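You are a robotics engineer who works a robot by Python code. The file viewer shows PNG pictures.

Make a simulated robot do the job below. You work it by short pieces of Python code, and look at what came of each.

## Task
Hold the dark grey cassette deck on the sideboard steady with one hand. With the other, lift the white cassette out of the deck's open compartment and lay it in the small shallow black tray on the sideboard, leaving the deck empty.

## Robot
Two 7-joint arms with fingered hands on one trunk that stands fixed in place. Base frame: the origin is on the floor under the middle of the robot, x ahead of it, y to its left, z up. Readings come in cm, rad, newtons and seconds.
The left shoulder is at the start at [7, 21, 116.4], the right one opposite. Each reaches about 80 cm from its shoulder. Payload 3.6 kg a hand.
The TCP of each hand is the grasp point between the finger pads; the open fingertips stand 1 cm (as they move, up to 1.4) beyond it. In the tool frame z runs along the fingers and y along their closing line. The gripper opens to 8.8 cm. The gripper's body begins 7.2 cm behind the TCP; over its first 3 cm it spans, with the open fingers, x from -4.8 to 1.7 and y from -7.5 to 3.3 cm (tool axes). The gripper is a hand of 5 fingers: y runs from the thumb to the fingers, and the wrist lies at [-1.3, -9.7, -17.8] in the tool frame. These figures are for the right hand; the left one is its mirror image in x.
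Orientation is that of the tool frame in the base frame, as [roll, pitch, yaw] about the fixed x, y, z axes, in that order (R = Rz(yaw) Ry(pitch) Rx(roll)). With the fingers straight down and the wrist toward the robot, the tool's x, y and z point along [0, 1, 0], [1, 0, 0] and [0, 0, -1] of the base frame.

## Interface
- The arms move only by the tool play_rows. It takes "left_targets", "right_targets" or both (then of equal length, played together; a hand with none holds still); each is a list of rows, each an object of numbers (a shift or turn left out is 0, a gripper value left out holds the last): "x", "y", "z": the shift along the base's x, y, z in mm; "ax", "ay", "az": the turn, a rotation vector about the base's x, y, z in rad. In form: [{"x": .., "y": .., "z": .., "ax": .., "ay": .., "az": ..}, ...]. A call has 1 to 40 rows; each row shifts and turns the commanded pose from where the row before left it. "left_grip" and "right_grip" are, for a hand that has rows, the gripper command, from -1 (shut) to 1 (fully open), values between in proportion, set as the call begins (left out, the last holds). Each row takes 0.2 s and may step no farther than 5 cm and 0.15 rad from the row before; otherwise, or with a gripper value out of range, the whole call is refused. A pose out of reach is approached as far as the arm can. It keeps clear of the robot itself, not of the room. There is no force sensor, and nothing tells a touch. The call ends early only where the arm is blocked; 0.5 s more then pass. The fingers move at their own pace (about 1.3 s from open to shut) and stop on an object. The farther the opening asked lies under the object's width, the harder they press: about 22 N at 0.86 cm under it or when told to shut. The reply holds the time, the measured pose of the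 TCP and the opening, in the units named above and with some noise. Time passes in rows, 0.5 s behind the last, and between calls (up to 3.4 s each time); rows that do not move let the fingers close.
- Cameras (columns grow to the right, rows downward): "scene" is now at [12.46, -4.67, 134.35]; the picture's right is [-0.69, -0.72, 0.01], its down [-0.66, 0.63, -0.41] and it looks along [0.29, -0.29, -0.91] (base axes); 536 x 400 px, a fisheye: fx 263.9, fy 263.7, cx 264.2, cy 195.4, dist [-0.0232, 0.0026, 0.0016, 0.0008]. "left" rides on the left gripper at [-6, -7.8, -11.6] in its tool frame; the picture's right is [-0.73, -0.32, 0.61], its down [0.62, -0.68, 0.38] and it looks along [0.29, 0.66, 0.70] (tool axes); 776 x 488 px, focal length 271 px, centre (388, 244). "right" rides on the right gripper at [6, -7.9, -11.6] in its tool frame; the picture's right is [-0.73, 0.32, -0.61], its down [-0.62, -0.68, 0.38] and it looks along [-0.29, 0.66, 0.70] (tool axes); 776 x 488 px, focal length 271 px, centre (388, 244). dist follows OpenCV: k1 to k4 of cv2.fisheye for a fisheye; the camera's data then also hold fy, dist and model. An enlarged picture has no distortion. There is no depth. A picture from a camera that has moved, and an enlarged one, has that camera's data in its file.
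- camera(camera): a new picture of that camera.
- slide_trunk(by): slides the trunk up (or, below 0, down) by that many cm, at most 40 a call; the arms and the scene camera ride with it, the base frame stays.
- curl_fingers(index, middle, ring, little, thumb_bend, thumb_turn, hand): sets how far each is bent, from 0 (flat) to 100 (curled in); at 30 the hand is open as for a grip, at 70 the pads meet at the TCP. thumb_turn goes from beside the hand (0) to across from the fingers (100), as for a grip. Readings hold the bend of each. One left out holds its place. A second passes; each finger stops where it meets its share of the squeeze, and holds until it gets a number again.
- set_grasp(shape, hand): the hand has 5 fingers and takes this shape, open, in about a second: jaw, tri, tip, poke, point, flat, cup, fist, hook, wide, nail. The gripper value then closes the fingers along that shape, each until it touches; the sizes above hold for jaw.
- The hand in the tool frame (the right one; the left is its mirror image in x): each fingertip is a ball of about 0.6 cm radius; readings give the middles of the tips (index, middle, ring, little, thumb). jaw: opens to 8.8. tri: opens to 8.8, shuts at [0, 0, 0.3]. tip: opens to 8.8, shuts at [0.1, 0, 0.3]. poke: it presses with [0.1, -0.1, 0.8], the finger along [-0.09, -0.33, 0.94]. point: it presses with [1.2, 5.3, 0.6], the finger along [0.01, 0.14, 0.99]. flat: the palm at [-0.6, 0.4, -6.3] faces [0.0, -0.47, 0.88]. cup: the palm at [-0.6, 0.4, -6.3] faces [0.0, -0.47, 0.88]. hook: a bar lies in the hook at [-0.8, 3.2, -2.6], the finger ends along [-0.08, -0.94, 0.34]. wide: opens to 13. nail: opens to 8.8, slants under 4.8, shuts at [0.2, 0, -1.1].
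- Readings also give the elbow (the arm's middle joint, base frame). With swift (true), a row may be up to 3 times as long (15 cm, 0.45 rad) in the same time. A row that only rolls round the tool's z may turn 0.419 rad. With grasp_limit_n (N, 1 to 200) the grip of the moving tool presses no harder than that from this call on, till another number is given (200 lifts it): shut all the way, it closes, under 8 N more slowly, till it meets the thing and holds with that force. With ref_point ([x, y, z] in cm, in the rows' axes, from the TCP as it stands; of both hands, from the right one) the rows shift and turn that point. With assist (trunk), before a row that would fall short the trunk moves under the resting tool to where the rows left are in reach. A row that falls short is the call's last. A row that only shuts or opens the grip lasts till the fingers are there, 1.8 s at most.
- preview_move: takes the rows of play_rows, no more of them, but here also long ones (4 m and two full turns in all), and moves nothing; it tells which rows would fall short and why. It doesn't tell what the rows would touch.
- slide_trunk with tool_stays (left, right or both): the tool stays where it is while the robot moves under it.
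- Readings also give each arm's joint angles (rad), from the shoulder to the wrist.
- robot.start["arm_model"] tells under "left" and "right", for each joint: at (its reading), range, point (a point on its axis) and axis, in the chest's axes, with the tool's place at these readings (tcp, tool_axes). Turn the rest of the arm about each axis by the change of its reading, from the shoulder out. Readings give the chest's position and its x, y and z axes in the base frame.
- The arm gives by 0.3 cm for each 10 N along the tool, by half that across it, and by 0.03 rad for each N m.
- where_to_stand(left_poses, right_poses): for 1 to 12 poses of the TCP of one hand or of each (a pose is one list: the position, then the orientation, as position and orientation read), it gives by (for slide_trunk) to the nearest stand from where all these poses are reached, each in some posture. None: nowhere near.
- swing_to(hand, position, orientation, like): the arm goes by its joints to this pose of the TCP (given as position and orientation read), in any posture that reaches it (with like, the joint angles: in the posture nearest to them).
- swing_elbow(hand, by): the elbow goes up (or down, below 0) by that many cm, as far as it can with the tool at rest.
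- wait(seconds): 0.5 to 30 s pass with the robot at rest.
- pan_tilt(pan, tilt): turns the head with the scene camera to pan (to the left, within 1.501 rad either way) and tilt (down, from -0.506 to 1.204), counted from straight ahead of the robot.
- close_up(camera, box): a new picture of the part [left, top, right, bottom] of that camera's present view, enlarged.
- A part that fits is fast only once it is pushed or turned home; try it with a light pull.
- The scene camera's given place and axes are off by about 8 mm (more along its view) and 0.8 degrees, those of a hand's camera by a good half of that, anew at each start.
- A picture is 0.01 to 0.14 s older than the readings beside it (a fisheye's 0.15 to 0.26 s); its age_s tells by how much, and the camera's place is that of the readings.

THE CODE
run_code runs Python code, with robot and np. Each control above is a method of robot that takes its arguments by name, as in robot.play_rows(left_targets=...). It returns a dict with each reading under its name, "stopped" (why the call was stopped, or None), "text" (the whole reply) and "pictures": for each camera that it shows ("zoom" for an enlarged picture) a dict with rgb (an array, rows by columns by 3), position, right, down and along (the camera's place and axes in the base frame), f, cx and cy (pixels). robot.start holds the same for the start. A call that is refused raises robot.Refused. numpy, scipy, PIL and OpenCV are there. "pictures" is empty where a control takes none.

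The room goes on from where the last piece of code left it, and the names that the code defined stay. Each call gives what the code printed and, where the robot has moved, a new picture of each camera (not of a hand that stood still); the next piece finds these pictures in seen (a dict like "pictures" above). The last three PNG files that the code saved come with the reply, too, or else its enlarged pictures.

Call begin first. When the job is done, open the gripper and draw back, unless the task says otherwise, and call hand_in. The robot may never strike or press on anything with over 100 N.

Request:
begin()

```text
The code runs in /workdir/runs/start0.
time: 0.0
left_position: [56.96, 2.54, 111.85]
left_orientation: [3.138, -0.004, 1.57]
left_grip_width: 8.77
left_shape: jaw
left_bend: [30.0, 30.0, 30.0, 30.0, 30.0, 97.0]
left_fingertips: [[-0.49, 4.86, 0.24], [1.01, 5.01, 0.29], [2.32, 5.02, -0.07], [3.65, 4.78, -1.61], [0.04, -4.91, 0.1]]
left_joint angles: [2.07, 0.414, -1.751, 1.714, -1.766, 1.353, -1.806]
left_elbow: [32.84, 30.51, 130.33]
right_position: [42.63, -38.52, 112.97]
right_orientation: [-3.137, -0.021, 1.541]
right_grip_width: 8.73
right_shape: jaw
right_bend: [30.0, 30.0, 30.0, 30.0, 30.0, 97.0]
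right_fingertips: [[0.53, 4.94, 0.21], [-0.83, 4.98, 0.32], [-2.26, 5.06, -0.01], [-3.57, 4.73, -1.56], [0.06, -5.04, 0.1]]
right_joint angles: [0.728, 1.831, -0.319, 2.159, 1.656, -1.223, 0.559]
right_elbow: [4.42, -50.85, 123.49]
trunk travel left (down, up): [-70.0, 24.0]
chest position: [2.4, -0.21, 116.66]
chest axes: [[0.9998, -0.0004, -0.0205], [0.0004, 1.0, 0.0013], [0.0205, -0.0013, 0.9998]]
head pan, tilt: [-0.763, 1.134]
at 0 s; pictures: scene, right, left
```

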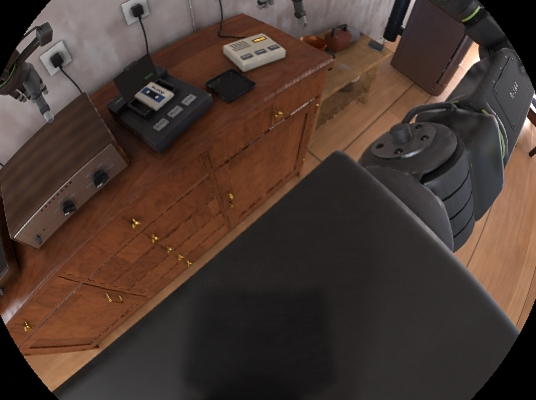

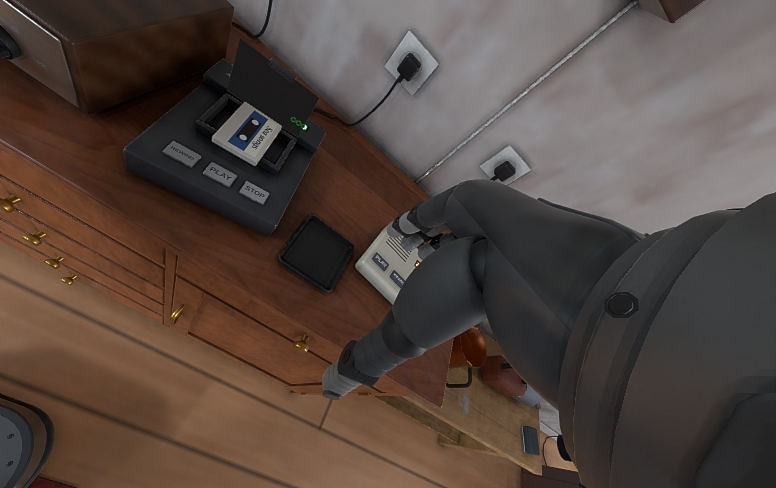

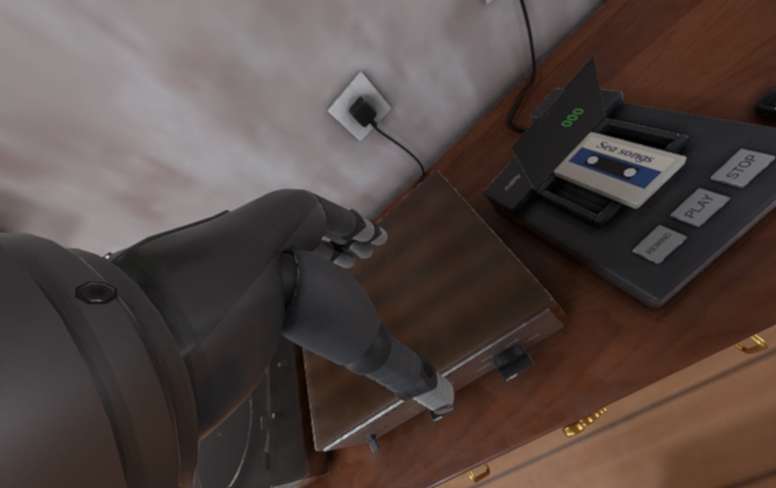

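```python
print(robot.start.keys())
for k,p in robot.start['pictures'].items():
    print(k,{a:(b if a!='rgb' else b.shape) for a,b in p.items()})
print(robot.start['arm_model'])
a=robot.close_up(camera='right',box=[110,20,370,300])
b=robot.close_up(camera='left',box=[470,40,776,320])
c=robot.close_up(camera='scene',box=[90,30,290,170])
for r in (a,b,c):
    print({x:(y if x!='rgb' else y.shape) for x,y in r['pictures']['zoom'].items()})
```

```text
dict_keys(['stopped', 'text', 'time', 'left_position', 'left_orientation', 'left_grip_width', 'left_shape', 'left_bend', 'left_fingertips', 'left_joint angles', 'left_elbow', 'right_position', 'right_orientation', 'right_grip_width', 'right_shape', 'right_bend', 'right_fingertips', 'right_joint angles', 'right_elbow', 'trunk travel left (down, up)', 'chest position', 'chest axes', 'head pan, tilt', 'pictures', 'arm_model'])
scene {'position': array([ 12.46,  -4.67, 134.35]), 'right': array([-0.691 , -0.7227,  0.0133]), 'down': array([-0.6638,  0.6271, -0.4076]), 'along': array([ 0.2862, -0.2904, -0.9131]), 'f': 263.9, 'cx': 264.2, 'cy': 195.4, 'fy': 263.7, 'dist': array([-0.0232,  0.0026,  0.0016,  0.0008]), 'model': 'fisheye', 'age_s': 0.239, 'rgb': (400, 536, 3)}
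right {'position': array([ 35.  , -32.54, 124.86]), 'right': array([ 0.3026, -0.7507,  0.5872]), 'down': array([-0.7026, -0.592 , -0.3948]), 'along': array([ 0.6441, -0.2931, -0.7066]), 'f': 270.6, 'cx': 388.0, 'cy': 244.0, 'age_s': 0.101, 'rgb': (488, 776, 3)}
left {'position': array([ 49.01,  -3.46, 123.46]), 'right': array([-0.3194, -0.7245, -0.6109]), 'down': array([-0.6807,  0.6238, -0.384 ]), 'along': array([ 0.6592,  0.2933, -0.6924]), 'f': 270.6, 'cx': 388.0, 'cy': 244.0, 'age_s': 0.091, 'rgb': (488, 776, 3)}
{'left': {'at': [2.06944, 0.41364, -1.75022, 1.71304, -1.76575, 1.35228, -1.80624], 'range': [[-1.15192, 2.96706], [-0.40143, 2.56563], [-2.56563, 2.56563], [0.03491, 2.51327], [-2.86234, 2.86234], [-1.41372, 1.41372], [-3.00197, 3.00197]], 'point': [[4.61, 14.38, -0.14], [4.61, 21.18, -0.14], [11.93, 24.88, 4.03], [30.26, 30.9, 13.9], [35.66, 22.85, 15.02], [41.89, 4.06, 14.58], [45.4, 4.06, 10.34]], 'axis': [[0.0, -1.0, 0.0013], [-0.4962, 0.0011, 0.8682], [-0.795, -0.4025, -0.4539], [0.426, 0.1623, -0.8901], [-0.3148, 0.9489, 0.0223], [0.7496, 0.2341, 0.6191], [-0.6367, -0.001, 0.7711]], 'slides': [False, False, False, False, False, False, False], 'tcp': [52.36, 2.81, -2.76], 'tool_axes': [[-0.0013, 1.0, 0.0002], [0.999, 0.0013, 0.0444], [0.0444, 0.0002, -0.999]]}, 'right': {'at': [0.7278, 1.83015, -0.31887, 2.15845, 1.65702, -1.22295, 0.55833], 'range': [[-1.15192, 2.96706], [-0.40143, 2.56563], [-2.56563, 2.56563], [0.03491, 2.51327], [-2.86234, 2.86234], [-1.41372, 1.41372], [-3.00197, 3.00197]], 'point': [[4.61, -14.09, -0.1], [4.61, -20.88, -0.09], [3.01, -29.77, 1.65], [1.88, -50.76, 6.94], [10.82, -48.86, 10.4], [27.6, -39.56, 15.31], [31.06, -39.57, 11.04]], 'axis': [[0.0, -1.0, 0.0013], [-0.7328, -0.0008, -0.6804], [-0.1745, -0.9663, 0.1891], [-0.3948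, 0.2446, 0.8856], [0.8475, 0.4692, 0.2482], [0.3875, -0.8664, 0.3148], [0.6299, -0.0004, -0.7767]], 'slides': [False, False, False, False, False, False, False], 'tcp': [37.95, -38.21, -2.08], 'tool_axes': [[0.0278, 0.9994, 0.022], [0.999, -0.0286, 0.0354], [0.036, 0.021, -0.9991]]}}
{'position': array([ 35.  , -32.54, 124.86]), 'right': array([ 0.3026, -0.7507,  0.5872]), 'down': array([-0.7026, -0.592 , -0.3948]), 'along': array([ 0.6441, -0.2931, -0.7066]), 'f': 471.6, 'cx': 645.9, 'cy': 390.4, 'age_s': 0.101, 'rgb': (488, 776, 3)}
{'position': array([ 49.01,  -3.46, 123.46]), 'right': array([-0.3194, -0.7245, -0.6109]), 'down': array([-0.6807,  0.6238, -0.384 ]), 'along': array([ 0.6592,  0.2933, -0.6924]), 'f': 471.6, 'cx': 99.8, 'cy': 355.5, 'age_s': 0.091, 'rgb': (488, 776, 3)}
{'position': array([ 12.46,  -4.67, 134.35]), 'right': array([-0.691 , -0.7227,  0.0133]), 'down': array([-0.6638,  0.6271, -0.4076]), 'along': array([ 0.2862, -0.2904, -0.9131]), 'f': 496.9, 'cx': 478.8, 'cy': 519.5, 'age_s': 0.239, 'rgb': (536, 536, 3)}
at 0 s; pictures: 002_zoom.png, 003_zoom.png, 004_zoom.png
```

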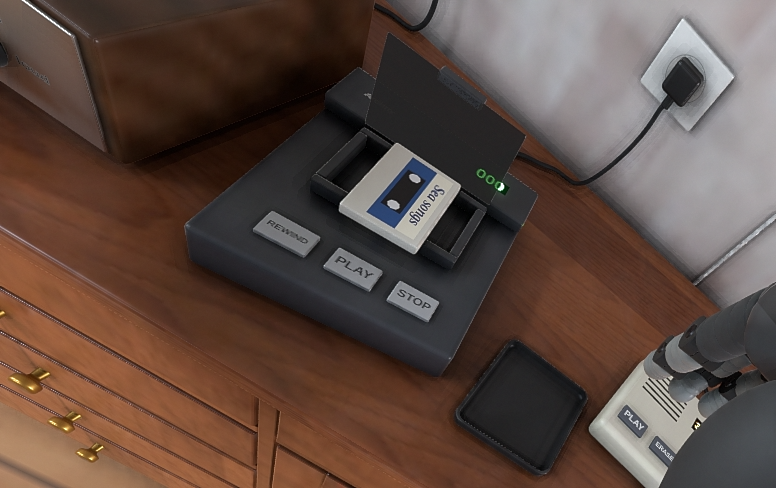

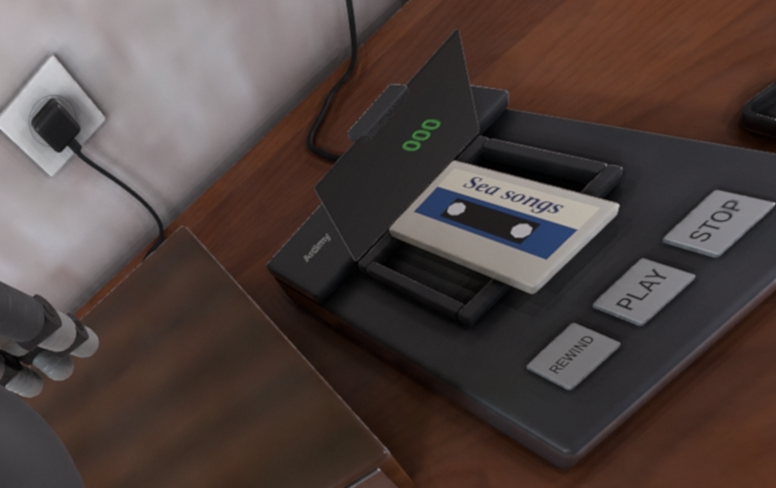

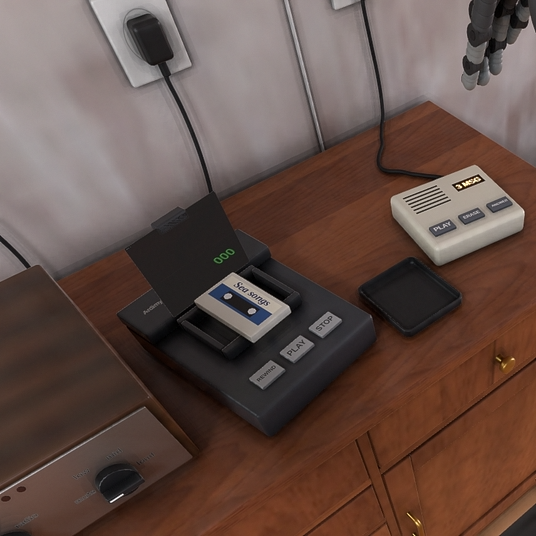

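```python
import cv2
from PIL import Image
from scipy.spatial.transform import Rotation as Rot
ZR=a['pictures']['zoom'];ZL=b['pictures']['zoom'];ZS=c['pictures']['zoom']
def ray(p,u,v):
    if p.get('model')=='fisheye':
        K=np.array([[p['f'],0,p['cx']],[0,p['fy'],p['cy']],[0,0,1]])
        x,y=cv2.fisheye.undistortPoints(np.array([[[u,v]]],float),K,np.array(p['dist']))[0,0]
    else:
        x=(u-p['cx'])/p['f'];y=(v-p['cy'])/p['f']
    d=np.array(p['along'])+x*np.array(p['right'])+y*np.array(p['down'])
    return np.array(p['position'],float),d/np.linalg.norm(d)
def tri(*obs):
    A=np.zeros((3,3));B=np.zeros(3);rs=[]
    for p,u,v in obs:
        o,d=ray(p,u,v);M=np.eye(3)-np.outer(d,d);A+=M;B+=M@o;rs.append((o,M))
    X=np.linalg.solve(A,B)
    return X.round(2),[round(float(np.linalg.norm(M@(X-o))),2) for o,M in rs]
def onz(p,u,v,z):
    o,d=ray(p,u,v);return (o+d*(z-o[2])/d[2]).round(2)
def proj(p,X):
    d=np.array(X,float)-p['position'];x=d@p['right'];y=d@p['down'];z=d@p['along']
    if p.get('model')=='fisheye':
        K=np.array([[p['f'],0,p['cx']],[0,p['fy'],p['cy']],[0,0,1]])
        return cv2.fisheye.distortPoints(np.array([[[x/z,y/z]]]),K,np.array(p['dist']))[0,0]
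    return np.array([p['cx']+p['f']*x/z,p['cy']+p['f']*y/z])
pts={'cas FL':[(ZR,339,205),(ZL,533,286),(ZS,252,335)],
'cas FR':[(ZR,415,247),(ZL,619,204),(ZS,291,307)],
'cas BL':[(ZR,397,143),(ZL,389,228),(ZS,194,299)],
'cas BR':[(ZR,461,184),(ZL,454,161),(ZS,233,272)],
'reel F':[(ZR,392,204),(ZL,521,231),(ZS,252,311)],
'reel B':[(ZR,415,178),(ZL,456,208),(ZS,228,296)],
'lid TL':[(ZR,389,33),(ZL,315,189),(ZS,125,249)],
'lid TR':[(ZR,526,135),(ZL,458,30),(ZS,214,192)],
'play':[(ZR,353,268),(ZL,644,289),(ZS,297,347)],
'stop':[(ZR,413,300),(ZL,718,222),(ZS,325,323)],
'rew':[(ZR,286,233),(ZL,573,355),(ZS,267,373)],
'deck FL':[(ZR,186,224),(ZL,568,458),(ZS,266,419)],
'deck FR':[(ZR,449,360),(ZS,372,316)],
'deck BL':[(ZR,360,69),(ZL,268,264),(ZS,118,314)],
'amp FR top':[(ZR,97,41),(ZL,386,455),(ZS,150,397)],
'amp FR bot':[(ZR,122,163),(ZS,197,455)],
'tray BL':[(ZR,512,340),(ZS,358,289)],
'tray BR':[(ZR,587,393),(ZS,412,257)],
'tray FR':[(ZR,545,473),(ZS,463,295)],
'tray FL':[(ZR,455,413),(ZS,408,332)],
}
for k,o in pts.items(): print(k,*tri(*o))
a2=robot.close_up(camera='right',box=[185,70,315,190])
b2=robot.close_up(camera='left',box=[520,100,700,240])
c2=robot.close_up(camera='scene',box=[115,60,190,135])
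```

```text
cas FL [ 62.23 -16.32  89.51] [0.13, 0.29, 0.36]
cas FR [ 63.33 -22.33  89.46] [0.32, 0.37, 0.55]
cas BL [ 71.95 -14.44  89.49] [0.24, 0.31, 0.41]
cas BR [ 73.   -20.5   89.52] [0.37, 0.32, 0.52]
reel F [ 65.51 -18.51  89.63] [0.26, 0.36, 0.49]
reel B [ 69.73 -17.8   89.56] [0.3, 0.37, 0.52]
lid TL [ 72.75 -11.25  97.41] [0.29, 0.32, 0.4]
lid TR [ 74.86 -23.2   97.49] [0.32, 0.27, 0.48]
play [ 59.38 -19.91  87.44] [0.24, 0.42, 0.54]
stop [ 60.31 -24.73  87.38] [0.26, 0.38, 0.52]
rew [ 58.46 -15.03  87.37] [0.24, 0.43, 0.53]
deck FL [ 54.35 -11.01  86.39] [0.72, 0.27, 0.63]
deck FR [ 58.67 -30.15  85.6 ] [0.18, 0.18]
deck BL [77.61 -6.67 88.39] [0.37, 0.43, 0.53]
amp FR top [57.7  -3.49 93.55] [0.41, 0.45, 0.49]
amp FR bot [58.6  -2.35 82.08] [0.08, 0.08]
tray BL [ 66.89 -33.47  82.68] [0.22, 0.22]
tray BR [ 67.34 -43.7   82.25] [0.42, 0.42]
tray FR [ 56.21 -43.85  82.3 ] [0.35, 0.35]
tray FL [ 56.13 -33.48  82.48] [0.35, 0.35]
at 0 s; pictures: 005_zoom.png, 006_zoom.png, 007_zoom.png
```

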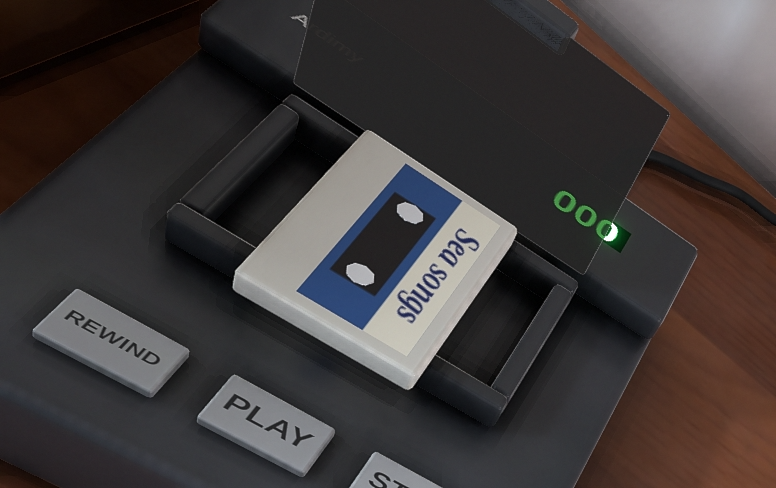

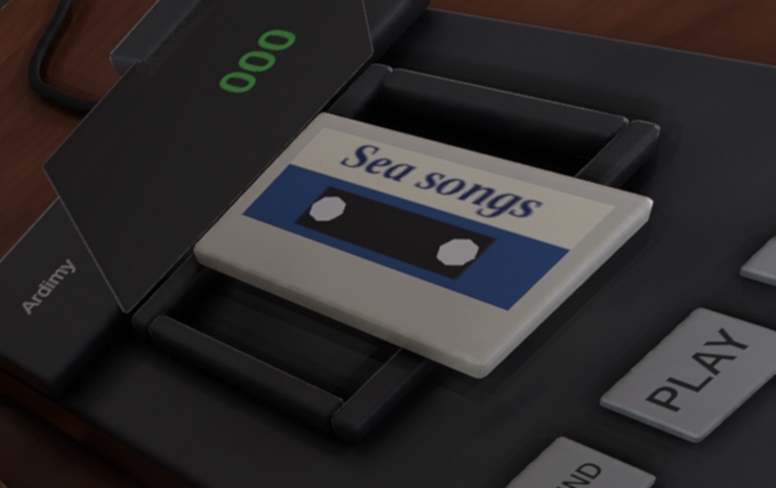

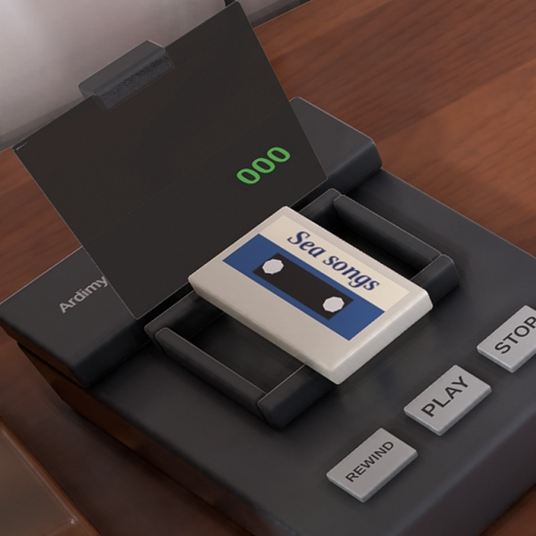

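```python
ZR2=a2['pictures']['zoom'];ZL2=b2['pictures']['zoom'];ZS2=c2['pictures']['zoom']
R0=np.array([[0,1,0],[1,0,0],[0,0,-1.]]).T
def Rz(d): return Rot.from_euler('z',d,degrees=True).as_matrix()
def Ry(d): return Rot.from_euler('y',d,degrees=True).as_matrix()
def Rx(d): return Rot.from_euler('x',d,degrees=True).as_matrix()
def rpy(R): return Rot.from_matrix(R).as_euler('xyz').tolist()
def Rm(o): return Rot.from_euler('xyz',o).as_matrix()
def Rg(yaw,tilt,roll=0): return Rz(yaw)@Ry(-tilt)@Rx(roll)@Rz(90)@R0
for tilt in (0,10,15,20,25,30,40):
    R=Rg(10.5,tilt)
    w=np.array([67,-18.4,89.3])+R@np.array([-1.3,-9.7,-17.8])
    try:
        r=robot.where_to_stand(right_poses=[[67,-18.4,89.3]+rpy(R)])
        print(tilt,w.round(1),r['text'])
    except Exception as e: print(tilt,e)
for tilt in (0,10,20,30):
    R=Rg(0,tilt)
    r=robot.where_to_stand(right_poses=[[61.5,-38.6,82.3]+rpy(R)])
    print('tray',tilt,r['text'])
```

```text
0 [ 70.  -27.7 107.1] by: None
10 [ 67.  -28.3 107.1] by: None
15 [ 65.5 -28.5 106.8] by: None
20 [ 64.  -28.8 106.5] by: None
25 [ 62.5 -29.1 106. ] by: -10.0
30 [ 61.1 -29.4 105.4] by: -10.0
40 [ 58.5 -29.8 103.8] by: -10.0
tray 0 by: None
tray 10 by: None
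tray 20 by: -10.0
tray 30 by: -20.0
at 0 s; pictures: scene
```

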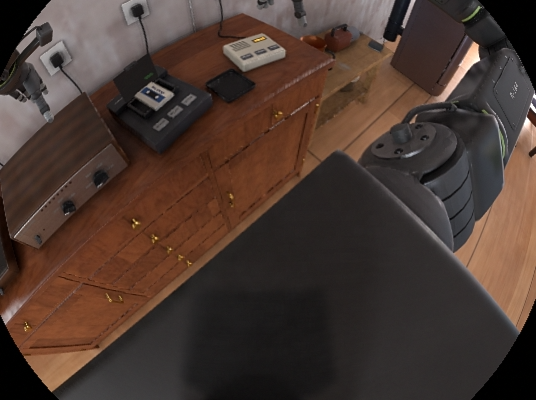

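```python
r=robot.pan_tilt(pan=-0.3,tilt=0.65)
print(r['text'])
r=robot.set_grasp(shape='tip',hand='right');print(r['right_fingertips'],r['right_bend'],r['right_grip_width'])
r=robot.set_grasp(shape='flat',hand='left');print(r['left_fingertips'],r['left_bend'])
s=robot.camera(camera='scene')['pictures']['scene']
print({x:(y if x!='rgb' else y.shape) for x,y in s.items()})
S1=robot.close_up(camera='scene',box=[200,130,400,280])['pictures']['zoom']
z=robot.close_up(camera='scene',box=[100,0,460,200])['pictures']['zoom']
```

```text
time: 1.3
left_position: [56.98, 2.58, 111.88]
left_orientation: [3.138, -0.006, 1.57]
left_grip_width: 8.77
left_shape: jaw
left_bend: [30.0, 30.0, 30.0, 30.0, 30.0, 97.0]
left_fingertips: [[-0.49, 4.86, 0.24], [1.01, 5.01, 0.29], [2.32, 5.02, -0.07], [3.65, 4.78, -1.61], [0.04, -4.91, 0.1]]
left_joint angles: [2.068, 0.415, -1.754, 1.717, -1.77, 1.349, -1.805]
left_elbow: [32.96, 30.91, 129.97]
right_position: [42.48, -38.41, 112.89]
right_orientation: [-3.138, -0.026, 1.541]
right_grip_width: 8.78
right_shape: jaw
right_bend: [30.0, 30.0, 30.0, 30.0, 30.0, 97.0]
right_fingertips: [[0.53, 4.94, 0.21], [-0.83, 4.98, 0.32], [-2.26, 5.06, -0.01], [-3.57, 4.73, -1.56], [0.06, -5.04, 0.1]]
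right_joint angles: [0.768, 1.822, -0.358, 2.166, 1.648, -1.225, 0.562]
right_elbow: [4.06, -51.19, 123.24]
trunk travel left (down, up): [-70.0, 24.0]
chest position: [2.41, -0.09, 116.84]
chest axes: [[0.9998, 0.0, -0.0206], [0.0, 1.0, 0.0013], [0.0206, -0.0013, 0.9998]]
head pan, tilt: [-0.302, 0.649]
[[0.02, 4.89, 0.2], [-0.73, -0.32, -3.59], [-2.07, -0.64, -4.25], [-3.1, -0.64, -4.64], [0.06, -5.04, 0.1]] [31.0, 90.0, 92.0, 92.0, 33.0, 97.0] 8.31
[[-1.06, 7.98, -1.84], [0.89, 8.62, -1.31], [2.76, 7.8, -1.58], [4.49, 6.27, -2.83], [-4.12, 4.3, -3.68]] [1.0, 3.0, 4.0, 1.0, 34.0, 15.0]
{'position': array([ 16.93,  -3.  , 138.41]), 'right': array([-0.2973, -0.9548,  0.0049]), 'down': array([-0.5935,  0.1807, -0.7843]), 'along': array([ 0.7479, -0.236 , -0.6204]), 'f': 263.9, 'cx': 264.2, 'cy': 195.4, 'fy': 263.7, 'dist': array([-0.0232,  0.0026,  0.0016,  0.0008]), 'model': 'fisheye', 'age_s': 0.221, 'rgb': (400, 536, 3)}
at 3 s; pictures: scene, right, left, 024_zoom.png, 025_zoom.png
```

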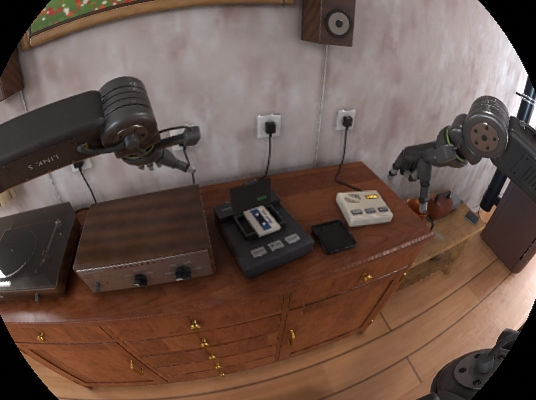

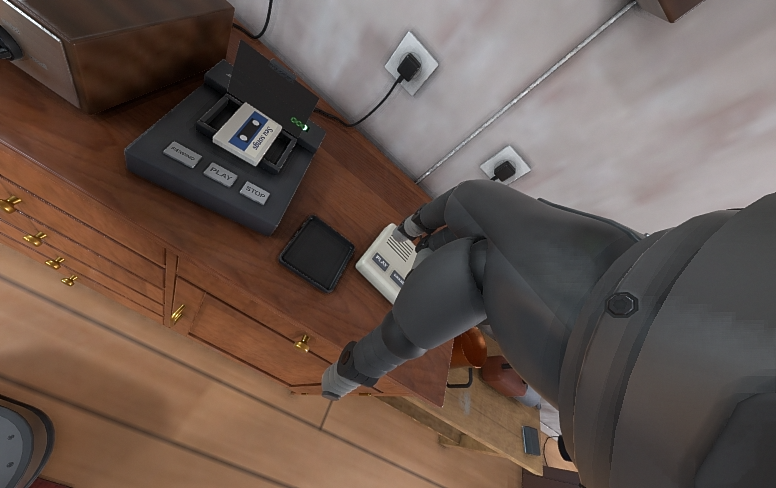

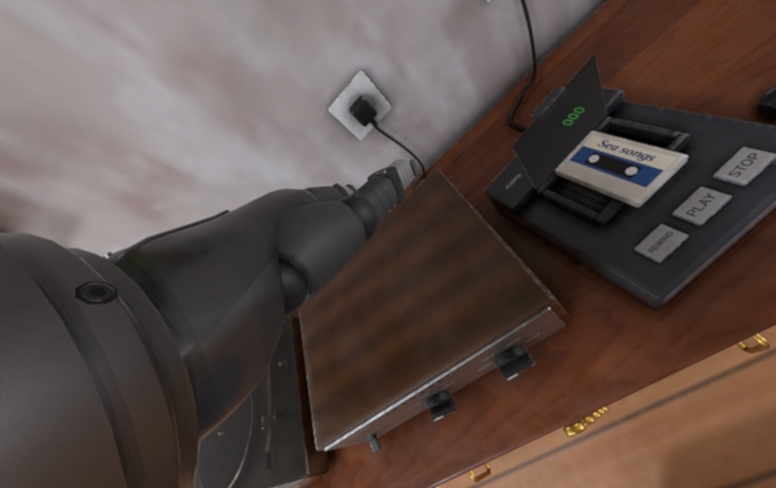

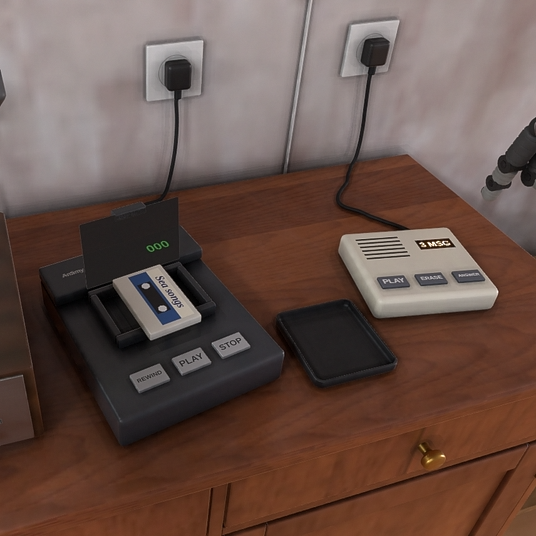

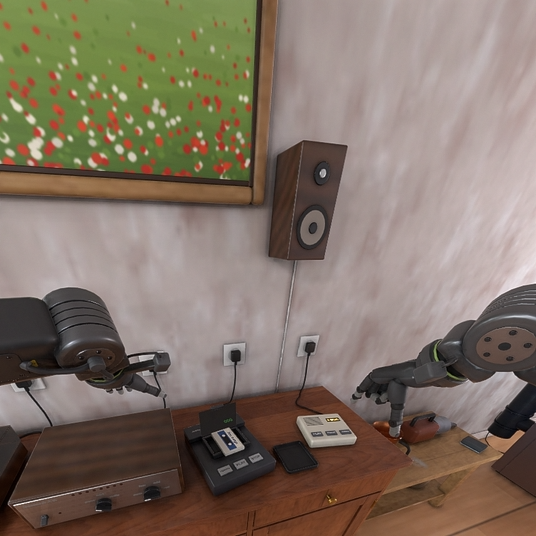

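```python
ST={'r':r}
def pose(h,r=None):
    r=r or ST['r'];return np.array(r[h+'_position'],float),Rm(r[h+'_orientation'])
def mkrows(p0,R0_,p1,R1,step=2.5,astep=0.1,n=None):
    d=(np.array(p1,float)-p0);rv=Rot.from_matrix(R1@R0_.T).as_rotvec()
    n=n or max(1,int(np.ceil(np.linalg.norm(d)/step)),int(np.ceil(np.linalg.norm(rv)/astep)))
    return [dict(x=d[0]*10/n,y=d[1]*10/n,z=d[2]*10/n,ax=rv[0]/n,ay=rv[1]/n,az=rv[2]/n) for _ in range(n)]
def show(r,hs=('left','right')):
    ST['r']=r
    print('t',r['time'],'stopped',r['stopped'])
    for h in hs:
        print(h,r[h+'_position'],r[h+'_orientation'],'w',r[h+'_grip_width'],'bend',r[h+'_bend'],'\n   q',r[h+'_joint angles'],'elbow',r[h+'_elbow'])
def go(h,p1,R1=None,step=2.5,astep=0.1,preview=False,**kw):
    p0,Ra=pose(h);R1=Ra if R1 is None else R1
    rows=mkrows(p0,Ra,p1,R1,step,astep)
    if preview:
        print(robot.preview_move(**{h+'_targets':rows})['text']);return
    r=robot.play_rows(**{h+'_targets':rows},**kw);show(r,(h,));return r
def sh(h,d,n=1,**kw):
    rows=[dict(x=d[0]*10/n,y=d[1]*10/n,z=d[2]*10/n) for _ in range(n)]
    r=robot.play_rows(**{h+'_targets':rows},**kw);show(r,(h,));return r
def tips(h,r=None):
    r=r or ST['r'];p,R=pose(h,r);return (p+np.array(r[h+'_fingertips'])@R.T).round(2)
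r=robot.slide_trunk(by=-8,tool_stays='both');show(r);print(r['chest position'])
go('right',[58,-36,100],Rg(0,28),preview=True)
```

```text
t 5.7 stopped None
left [56.98, 2.65, 111.84] [3.138, -0.006, 1.57] w 0.02 bend [0.0, 0.0, 1.0, 0.0, 70.0, 0.0] 
   q [2.183, 0.375, -1.691, 1.559, -1.623, 1.433, -1.953] elbow [31.34, 29.56, 125.33]
right [42.58, -38.61, 113.0] [3.141, -0.027, 1.544] w 8.3 bend [31.0, 93.0, 95.0, 96.0, 30.0, 97.0] 
   q [0.375, 1.826, 0.243, 1.993, 1.777, -1.417, 0.51] elbow [6.44, -50.28, 117.6]
[2.19, -0.16, 108.9]
every row is in reach
right fingertips at the last pose, as now bent (base frame): [[57.9, -31.0, 99.9], [56.7, -36.2, 104.0], [57.6, -36.5, 105.1], [58.2, -36.6, 106.1], [57.9, -40.9, 99.9]]
at 6 s; pictures: scene
```

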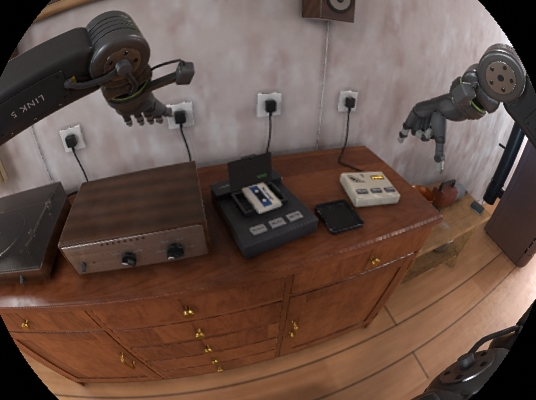

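```python
r=go('right',[58,-36,100],Rg(0,28))
r=robot.wait(seconds=0.5);show(r)
V=[]
def snap(cam):
    rr=robot.camera(camera=cam);return rr['pictures'][cam]
A1=snap('right')
for X in ([61.6,-38.6,82.4],[67.6,-18.4,89.5]): print(proj(A1,X))
```

```text
t 10.7 stopped None
right [57.88, -35.8, 100.03] [3.132, 0.49, -3.142] w 8.3 bend [31.0, 93.0, 95.0, 96.0, 30.0, 97.0] 
   q [-0.808, 2.004, 0.791, 1.443, 2.532, -1.038, -1.761] elbow [19.21, -47.89, 116.96]
t 11.2 stopped None
left [56.98, 2.64, 111.81] [3.138, -0.006, 1.572] w 0.02 bend [0.0, 0.0, 1.0, 0.0, 70.0, 0.0] 
   q [2.189, 0.374, -1.688, 1.553, -1.618, 1.438, -1.958] elbow [31.54, 29.74, 125.28]
right [57.87, -35.78, 100.02] [3.132, 0.49, -3.142] w 8.3 bend [31.0, 93.0, 95.0, 96.0, 30.0, 97.0] 
   q [-0.808, 2.004, 0.791, 1.445, 2.532, -1.037, -1.761] elbow [19.21, -47.89, 116.96]
[211.16265674 340.37431479]
[383.23480719 234.89799995]
at 11 s; pictures: scene, right
```

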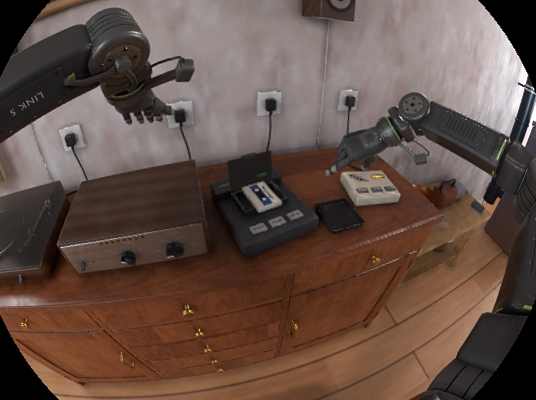

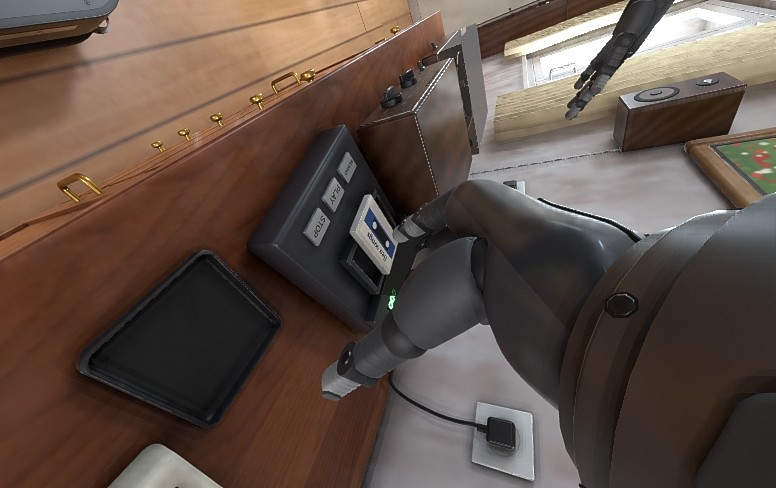

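```python
def zoom(cam,box): return robot.close_up(camera=cam,box=box)['pictures']['zoom']
def save(p,name,gain=1.0,gamma=1.0):
    im=(np.clip((p['rgb']/255.)**gamma*gain,0,1)*255).astype(np.uint8);Image.fromarray(im).save(name)
A1t=zoom('right',[65,235,295,440]);A1c=zoom('right',[290,170,430,310])
r=go('right',[62,-19.5,102],Rg(10.5,28))
r=robot.wait(seconds=0.5);ST['r']=r
A2=snap('right')
uv=proj(A2,[67.6,-18.4,89.5]);print(uv)
A2c=zoom('right',[int(uv[0]-110),int(uv[1]-80),int(uv[0]+110),int(uv[1]+80)])
save(A1t,'a1t.png',gamma=0.6);save(A1c,'a1c.png',gamma=0.7);save(A2c,'a2c.png',gamma=0.7)
```

```text
t 13.3 stopped None
right [62.03, -19.69, 102.08] [3.137, 0.484, -2.959] w 8.3 bend [31.0, 93.0, 95.0, 96.0, 30.0, 97.0] 
   q [-0.949, 2.356, 0.934, 1.405, 2.642, -0.937, -1.698] elbow [26.93, -41.05, 120.72]
[289.39193062 326.79785386]
at 14 s; pictures: scene, right, a1t.png, a1c.png, a2c.png
```

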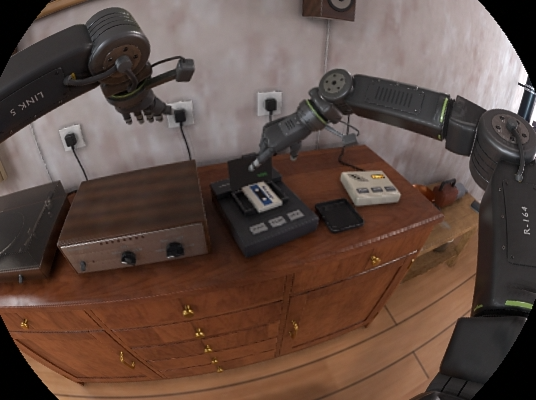

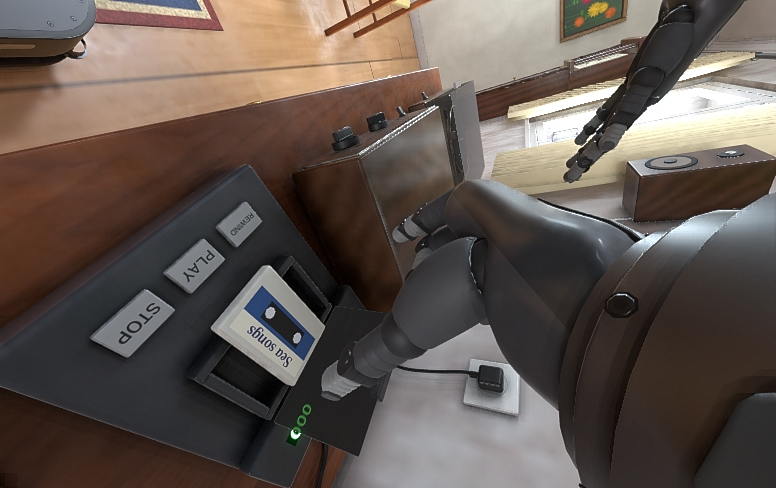

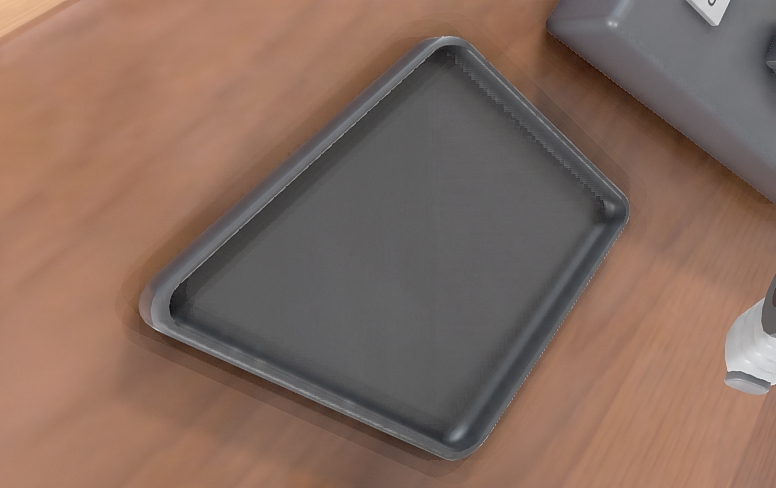

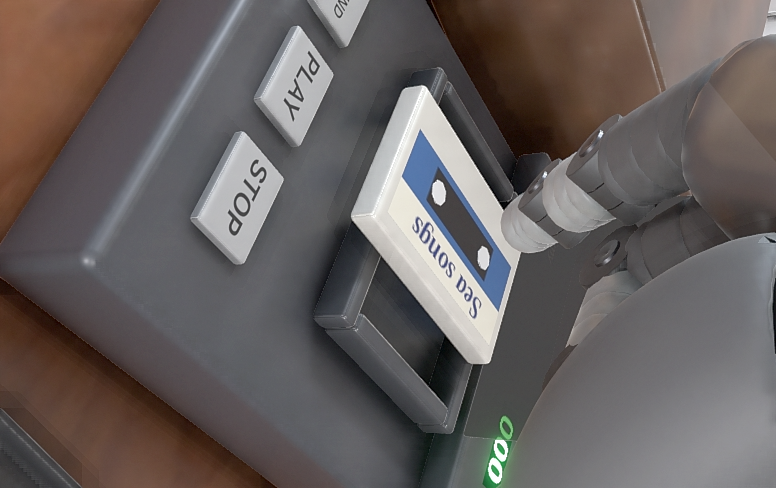

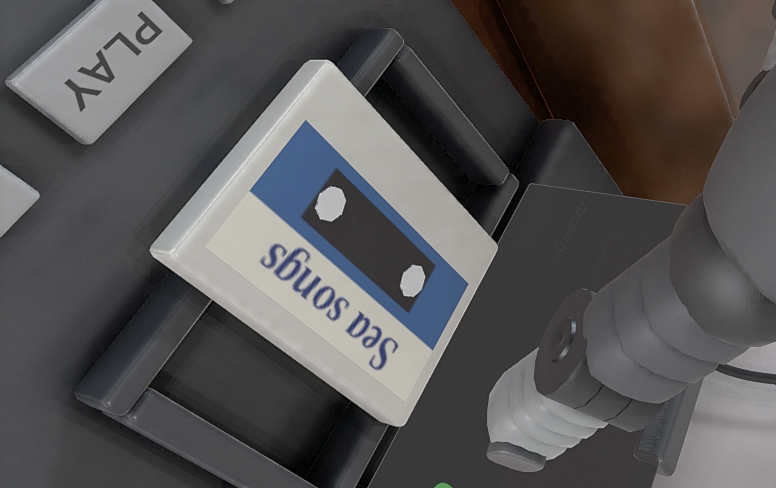

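```python
from scipy.optimize import least_squares
PIC={'ZR':(ZR,'r','r0'),'ZR2':(ZR2,'r','r0'),'ZL':(ZL,'l','l0'),'ZL2':(ZL2,'l','l0'),'ZS':(ZS,'s','s0'),'ZS2':(ZS2,'s','s0'),'S1':(S1,'s','s1'),
'A1':(A1,'r','r1'),'A1t':(A1t,'r','r1'),'A1c':(A1c,'r','r1'),'A2':(A2,'r','r2'),'A2c':(A2c,'r','r2')}
OBS={
'reelF':dict(ZR2=(360,274),ZL2=(457,252),ZS2=(334,304),A1c=(439,192),A2c=(329,204),S1=(162,309)),
'reelB':dict(ZR2=(410,212),ZL2=(327,208),ZS2=(272,266),A1c=(484,258),A2c=(413,281),S1=(146,286)),
'bFL':dict(ZR2=(296,290),ZL2=(511,310),ZS2=(349,340),A1c=(421,129),A2c=(307,121)),
'bFR':dict(ZR2=(363,329),ZL2=(572,249),ZS2=(385,311),A1c=(401,176),A2c=(250,192)),
'bBL':dict(ZR2=(405,164),ZL2=(243,215),ZS2=(223,260),A2c=(468,283)),
'bBR':dict(ZR2=(463,198),ZL2=(290,165),ZS2=(259,234),A1c=(498,312),A2c=(433,349)),
'play':dict(ZR=(353,268),ZL=(644,289),ZS=(297,347),A1c=(297,86),A2=(196,266),S1=(191,360)),
'stop':dict(ZR=(413,300),ZL=(718,222),ZS=(325,323),A1c=(240,195),A2=(136,322),S1=(230,344)),
'rew':dict(ZR=(286,233),ZL=(573,355),ZS=(267,373),A2=(241,224),S1=(149,377)),
'lidTR':dict(ZR=(526,135),ZL=(458,30),ZS=(214,192),A2=(359,455),S1=(178,197)),
'lidTL':dict(ZR=(389,33),ZL=(315,189),ZS=(125,249),S1=(79,223)),
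'lidBL':dict(ZR2=(294,84),ZL2=(124,313),ZS2=(137,319),A2c=(528,184)),
'ampFRtop':dict(ZR=(97,41),ZL=(386,455),ZS=(150,397),A2=(361,156),A1=(414,114)),
}
def corr(p,e):
    R=np.array([p['right'],p['down'],p['along']],float).T
    u,_,vt=np.linalg.svd(R);R=u@vt
    R2=R@Rot.from_rotvec(e[3:6]).as_matrix();q=dict(p)
    q['position']=np.array(p['position'])+R@e[:3];q['right'],q['down'],q['along']=R2.T;return q
def BA():
    global CE,PE,PT
    names=list(OBS);shots=sorted({v[2] for v in PIC.values()})
    X0=np.array([tri(*[(PIC[k][0],*uv) for k,uv in OBS[n].items()])[0] for n in names])
    def unpack(x):
        ce={c:x[6*i:6*i+6] for i,c in enumerate('rls')};o=18
        pe={s:x[o+6*i:o+6*i+6] for i,s in enumerate(shots)};o+=6*len(shots)
        return ce,pe,x[o:].reshape(-1,3)
    def f(x):
        ce,pe,X=unpack(x);res=[]
        P={k:corr(p,ce[c]+pe[s]) for k,(p,c,s) in PIC.items()}
        for n,Xi in zip(names,X):
            for k,uv in OBS[n].items():
                res+=list((proj(P[k],Xi)-uv)/max(1.0,P[k]['f']/600))
        for c in 'rl': res+=list(ce[c][:3]/0.3)+list(ce[c][3:]/0.006)
        res+=list(ce['s'][:3]/0.6)+list(ce['s'][3:]/0.01)
        for s in shots: res+=list(pe[s][:3]/0.06)+list(pe[s][3:]/0.002)
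        return np.array(res)
    x0=np.r_[np.zeros(18+6*len(shots)),X0.ravel()]
    s=least_squares(f,x0,loss='soft_l1',x_scale='jac');CE,PE,X=unpack(s.x);PT=dict(zip(names,X))
    print('rms',np.sqrt(np.mean(s.fun**2)),'max',abs(s.fun).max())
    for c in CE: print(c,CE[c].round(3))
    for n in names: print(n,PT[n].round(2))
def C(k): p,c,s=PIC[k];return corr(p,CE[c]+PE[s])
def T(**o): return tri(*[(C(k),*uv) for k,uv in o.items()])
BA()
print('cas FR top',T(ZR2=(415,377),A1c=(374,216),A2c=(172,251)))
print('cas FR bot',T(ZR2=(411,389),A1c=(352,217),A2c=(150,249)))
print('cas FL top',T(ZR2=(235,277),A1c=(425,88),A2c=(329,62),ZL2=(484,365)))
print('cas BR top',T(ZR2=(517,227),A1c=(490,361),A2c=(405,423),ZL2=(319,113)))
print('cas BL top',T(ZR2=(367,130),A2c=(498,246),ZL2=(195,247)))
print('deck FR top',T(ZR=(449,360),A1c=(89,261)))
print('deck FL top',T(ZR=(186,224),A2=(247,168),ZL=(568,458)))
print('rim FR top',T(ZR2=(503,400),A1c=(353,324),A2c=(118,412)))
print('rim FL top',T(ZR2=(170,207),A1c=(442,70),A2c=(398,33),ZL2=(335,415)))
print('tray FL',T(ZR=(455,413),A1t=(447,38),S1=(316,385)))
print('tray BL',T(ZR=(512,340),A1t=(628,211),S1=(278,314)))
print('tray BR',T(ZR=(587,393),A1t=(465,457),S1=(349,299)))
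print('tray FR',T(ZR=(545,473),A1t=(153,320),S1=(397,364)))
```

```text
rms 0.614121194065182 max 3.4486300603950326
r [ 0.305  0.133  0.034 -0.003 -0.    -0.008]
l [ 0.018 -0.224  0.182  0.001 -0.002  0.006]
s [ 0.446 -0.335  0.637  0.011  0.001 -0.008]
reelF [ 65.74 -18.96  89.41]
reelB [ 69.84 -18.17  89.46]
bFL [ 63.27 -18.26  89.49]
bFR [ 63.73 -20.53  89.46]
bBL [ 71.79 -16.59  89.43]
bBR [ 72.27 -18.83  89.43]
play [ 59.63 -20.41  87.12]
stop [ 60.53 -25.22  87.1 ]
rew [ 58.66 -15.47  87.1 ]
lidTR [ 74.94 -23.51  97.46]
lidTL [ 72.84 -11.59  97.33]
lidBL [ 72.11 -11.69  88.59]
ampFRtop [57.76 -3.88 93.42]
cas FR top (array([ 63.58, -22.76,  89.38]), [0.09, 0.08, 0.09])
cas FR bot (array([ 63.59, -22.79,  88.54]), [0.05, 0.02, 0.07])
cas FL top (array([ 62.44, -16.68,  89.25]), [0.17, 0.12, 0.07, 0.03])
cas BR top (array([ 73.21, -20.81,  89.39]), [0.06, 0.02, 0.05, 0.04])
cas BL top (array([ 71.99, -14.8 ,  89.36]), [0.03, 0.01, 0.05])
deck FR top (array([ 58.26, -30.55,  86.58]), [0.16, 0.16])
deck FL top (array([ 54.73, -11.25,  86.14]), [0.21, 0.19, 0.23])
rim FR top (array([ 66.27, -25.23,  88.32]), [0.09, 0.09, 0.02])
rim FL top (array([ 63.87, -13.29,  88.2 ]), [0.1, 0.15, 0.08, 0.32])
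tray FL (array([ 55.84, -33.82,  83.02]), [0.17, 0.04, 0.21])
tray BL (array([ 66.16, -33.98,  83.92]), [0.24, 0.16, 0.09])
tray BR (array([ 66.1 , -43.68,  84.19]), [0.21, 0.11, 0.18])
tray FR (array([ 55.88, -44.01,  83.25]), [0.11, 0.23, 0.34])
at 14 s; pictures: none, as the robot has not moved
```

```python
S2t=zoom('scene',[308,186,372,246])
r=go('right',[60,-27,101],Rg(-12,10))
r=robot.wait(seconds=0.5);ST['r']=r
A3=snap('right')
cs=np.array([proj(A3,[x,y,83.3]) for x in (54.5,67.5) for y in (-45,-32.5)]);print(cs)
lo=np.maximum(cs.min(0)-8,0);hi=np.minimum(cs.max(0)+8,[776,488])
A3t=zoom('right',[int(lo[0]),int(lo[1]),int(hi[0]),int(hi[1])])
save(S2t,'s2t.png',gamma=0.6);save(A3t,'a3t.png',gamma=0.6)
```

```text
t 15.7 stopped None
right [60.0, -27.02, 101.02] [-3.137, 0.17, 2.938] w 8.3 bend [31.0, 93.0, 95.0, 96.0, 30.0, 97.0] 
   q [-0.883, 2.295, 0.826, 1.349, 2.574, -1.056, -1.278] elbow [25.38, -42.8, 120.83]
[[-19.84778291 633.11417491]
 [151.69961273 366.00427876]
 [234.04529018 592.06733668]
 [297.43576455 402.93687531]]
at 16 s; pictures: scene, right, s2t.png, a3t.png
```

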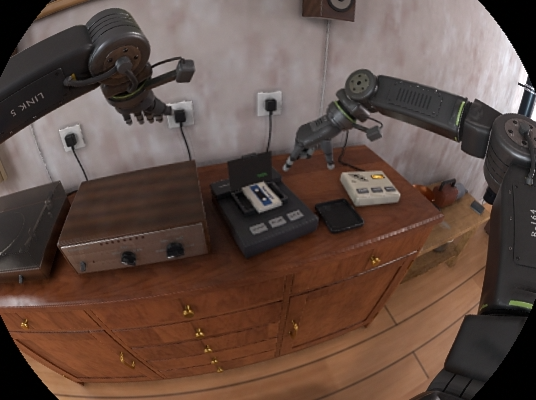

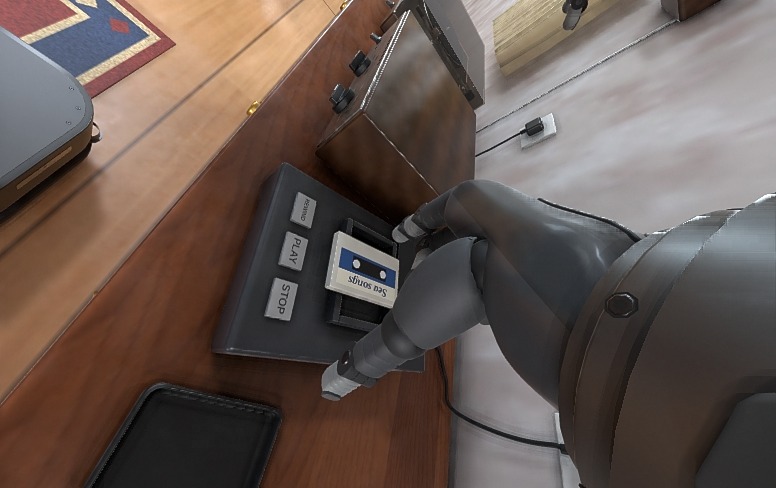

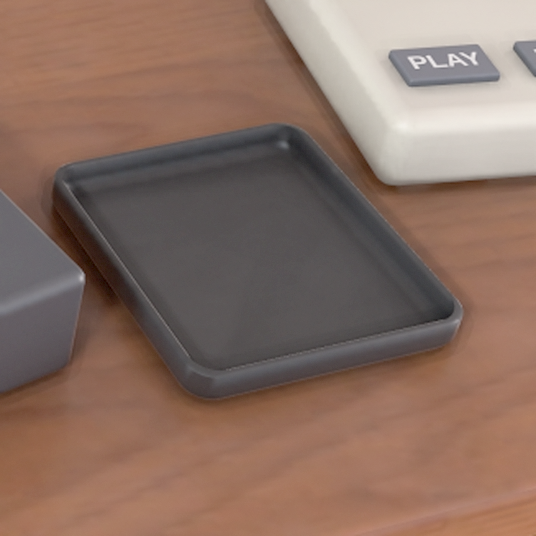

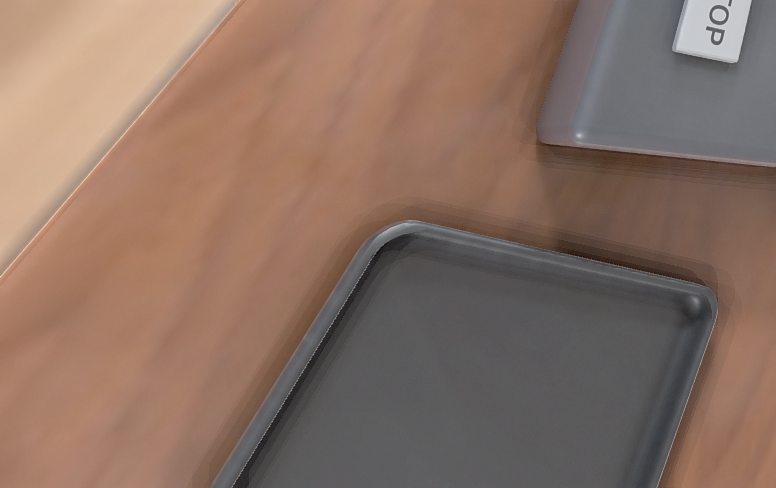

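```python
PIC.update({'A3':(A3,'r','r3'),'A3t':(A3t,'r','r3'),'S2t':(S2t,'s','s2')})
OBS['reelF']['A3']=(356,264);OBS['reelB']['A3']=(382.5,274.5);OBS['stop']['A3']=(283,299);OBS['play']['A3']=(294,251);OBS['rew']['A3']=(304.5,210)
BA()
TE={'S2t':{'B':[(120,156),(230,134)],'R':[(340,179),(430,273)],'F':[(270,363),(400,334)],'L':[(95,233),(160,326)]},
'A1t':{'L':[(510,86),(590,168)],'B':[(590,280),(520,388)],'R':[(230,362),(380,428)],'F':[(220,243),(370,103)]},
'A3t':{'L':[(500,240),(640,271)],'B':[(700,360),(670,450)],'F':[(330,326),(255,440)]},
'ZR':{'L':[(485,375)],'B':[(550,366)],'R':[(567,432)],'F':[(497,443)]}}
def onz_(p,u,v,z):
    o,d=ray(p,u,v);return (o+d*(z-o[2])/d[2])
def ft(x):
    res=[]
    for k,e in TE.items():
        for sd,l in e.items():
            for uv in l:
                P=onz_(C(k),*uv,x[5]);q=Rz(-x[2])@(P-[x[0],x[1],0])
                res.append({'B':q[0]-x[3]/2,'F':q[0]+x[3]/2,'L':q[1]-x[4]/2,'R':q[1]+x[4]/2}[sd]*(0.5 if k in('S2t','ZR') else 1))
    return res
s=least_squares(ft,[61,-39,0,11,10,83]);TR=s.x;print(TR.round(2),np.round(s.fun,2))
def overlay(p,polys,name,gamma=0.6):
    im=((p['rgb']/255.)**gamma*255).astype(np.uint8).copy()
    for P,col in polys:
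        uv=np.array([proj(p,X) for X in P]);cv2.polylines(im,[(uv*16).astype(np.int32)],True,col,1,cv2.LINE_AA,4)
    Image.fromarray(im).save(name)
def rect(cx,cy,yaw,L,W,z): return [np.array([cx,cy,z])+Rz(yaw)@np.array([a*L/2,b*W/2,0]) for a,b in((1,1),(1,-1),(-1,-1),(-1,1))]
for k in('S2t','A1t','A3t'): overlay(C(k),[(rect(*TR),(255,0,0)),(rect(*TR[:5],TR[5]-1.2),(0,255,0))],k+'.png')
```

```text
rms 0.5918140356476648 max 3.4569829359182336
r [ 0.243  0.186  0.071 -0.003  0.    -0.007]
l [ 0.02  -0.21   0.249  0.001 -0.002  0.006]
s [ 0.421 -0.311  0.672  0.01   0.    -0.008]
reelF [ 65.81 -18.93  89.31]
reelB [ 69.91 -18.13  89.36]
bFL [ 63.33 -18.22  89.39]
bFR [ 63.79 -20.5   89.35]
bBL [ 71.86 -16.55  89.33]
bBR [ 72.34 -18.79  89.32]
play [ 59.68 -20.37  87.01]
stop [ 60.59 -25.19  86.99]
rew [ 58.72 -15.43  87.  ]
lidTR [ 75.03 -23.49  97.36]
lidTL [ 72.91 -11.55  97.24]
lidBL [ 72.18 -11.64  88.49]
ampFRtop [57.8  -3.83 93.34]
[ 61.28 -38.86   0.43  11.25  10.35  83.46] [-0.11 -0.12 -0.   -0.09 -0.07 -0.11 -0.13 -0.09  0.04 -0.09  0.1   0.12
 -0.01  0.    0.05 -0.02  0.09  0.1  -0.05  0.01  0.09 -0.02 -0.05 -0.15
  0.11 -0.01]
at 16 s; pictures: S2t.png, A1t.png, A3t.png
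```

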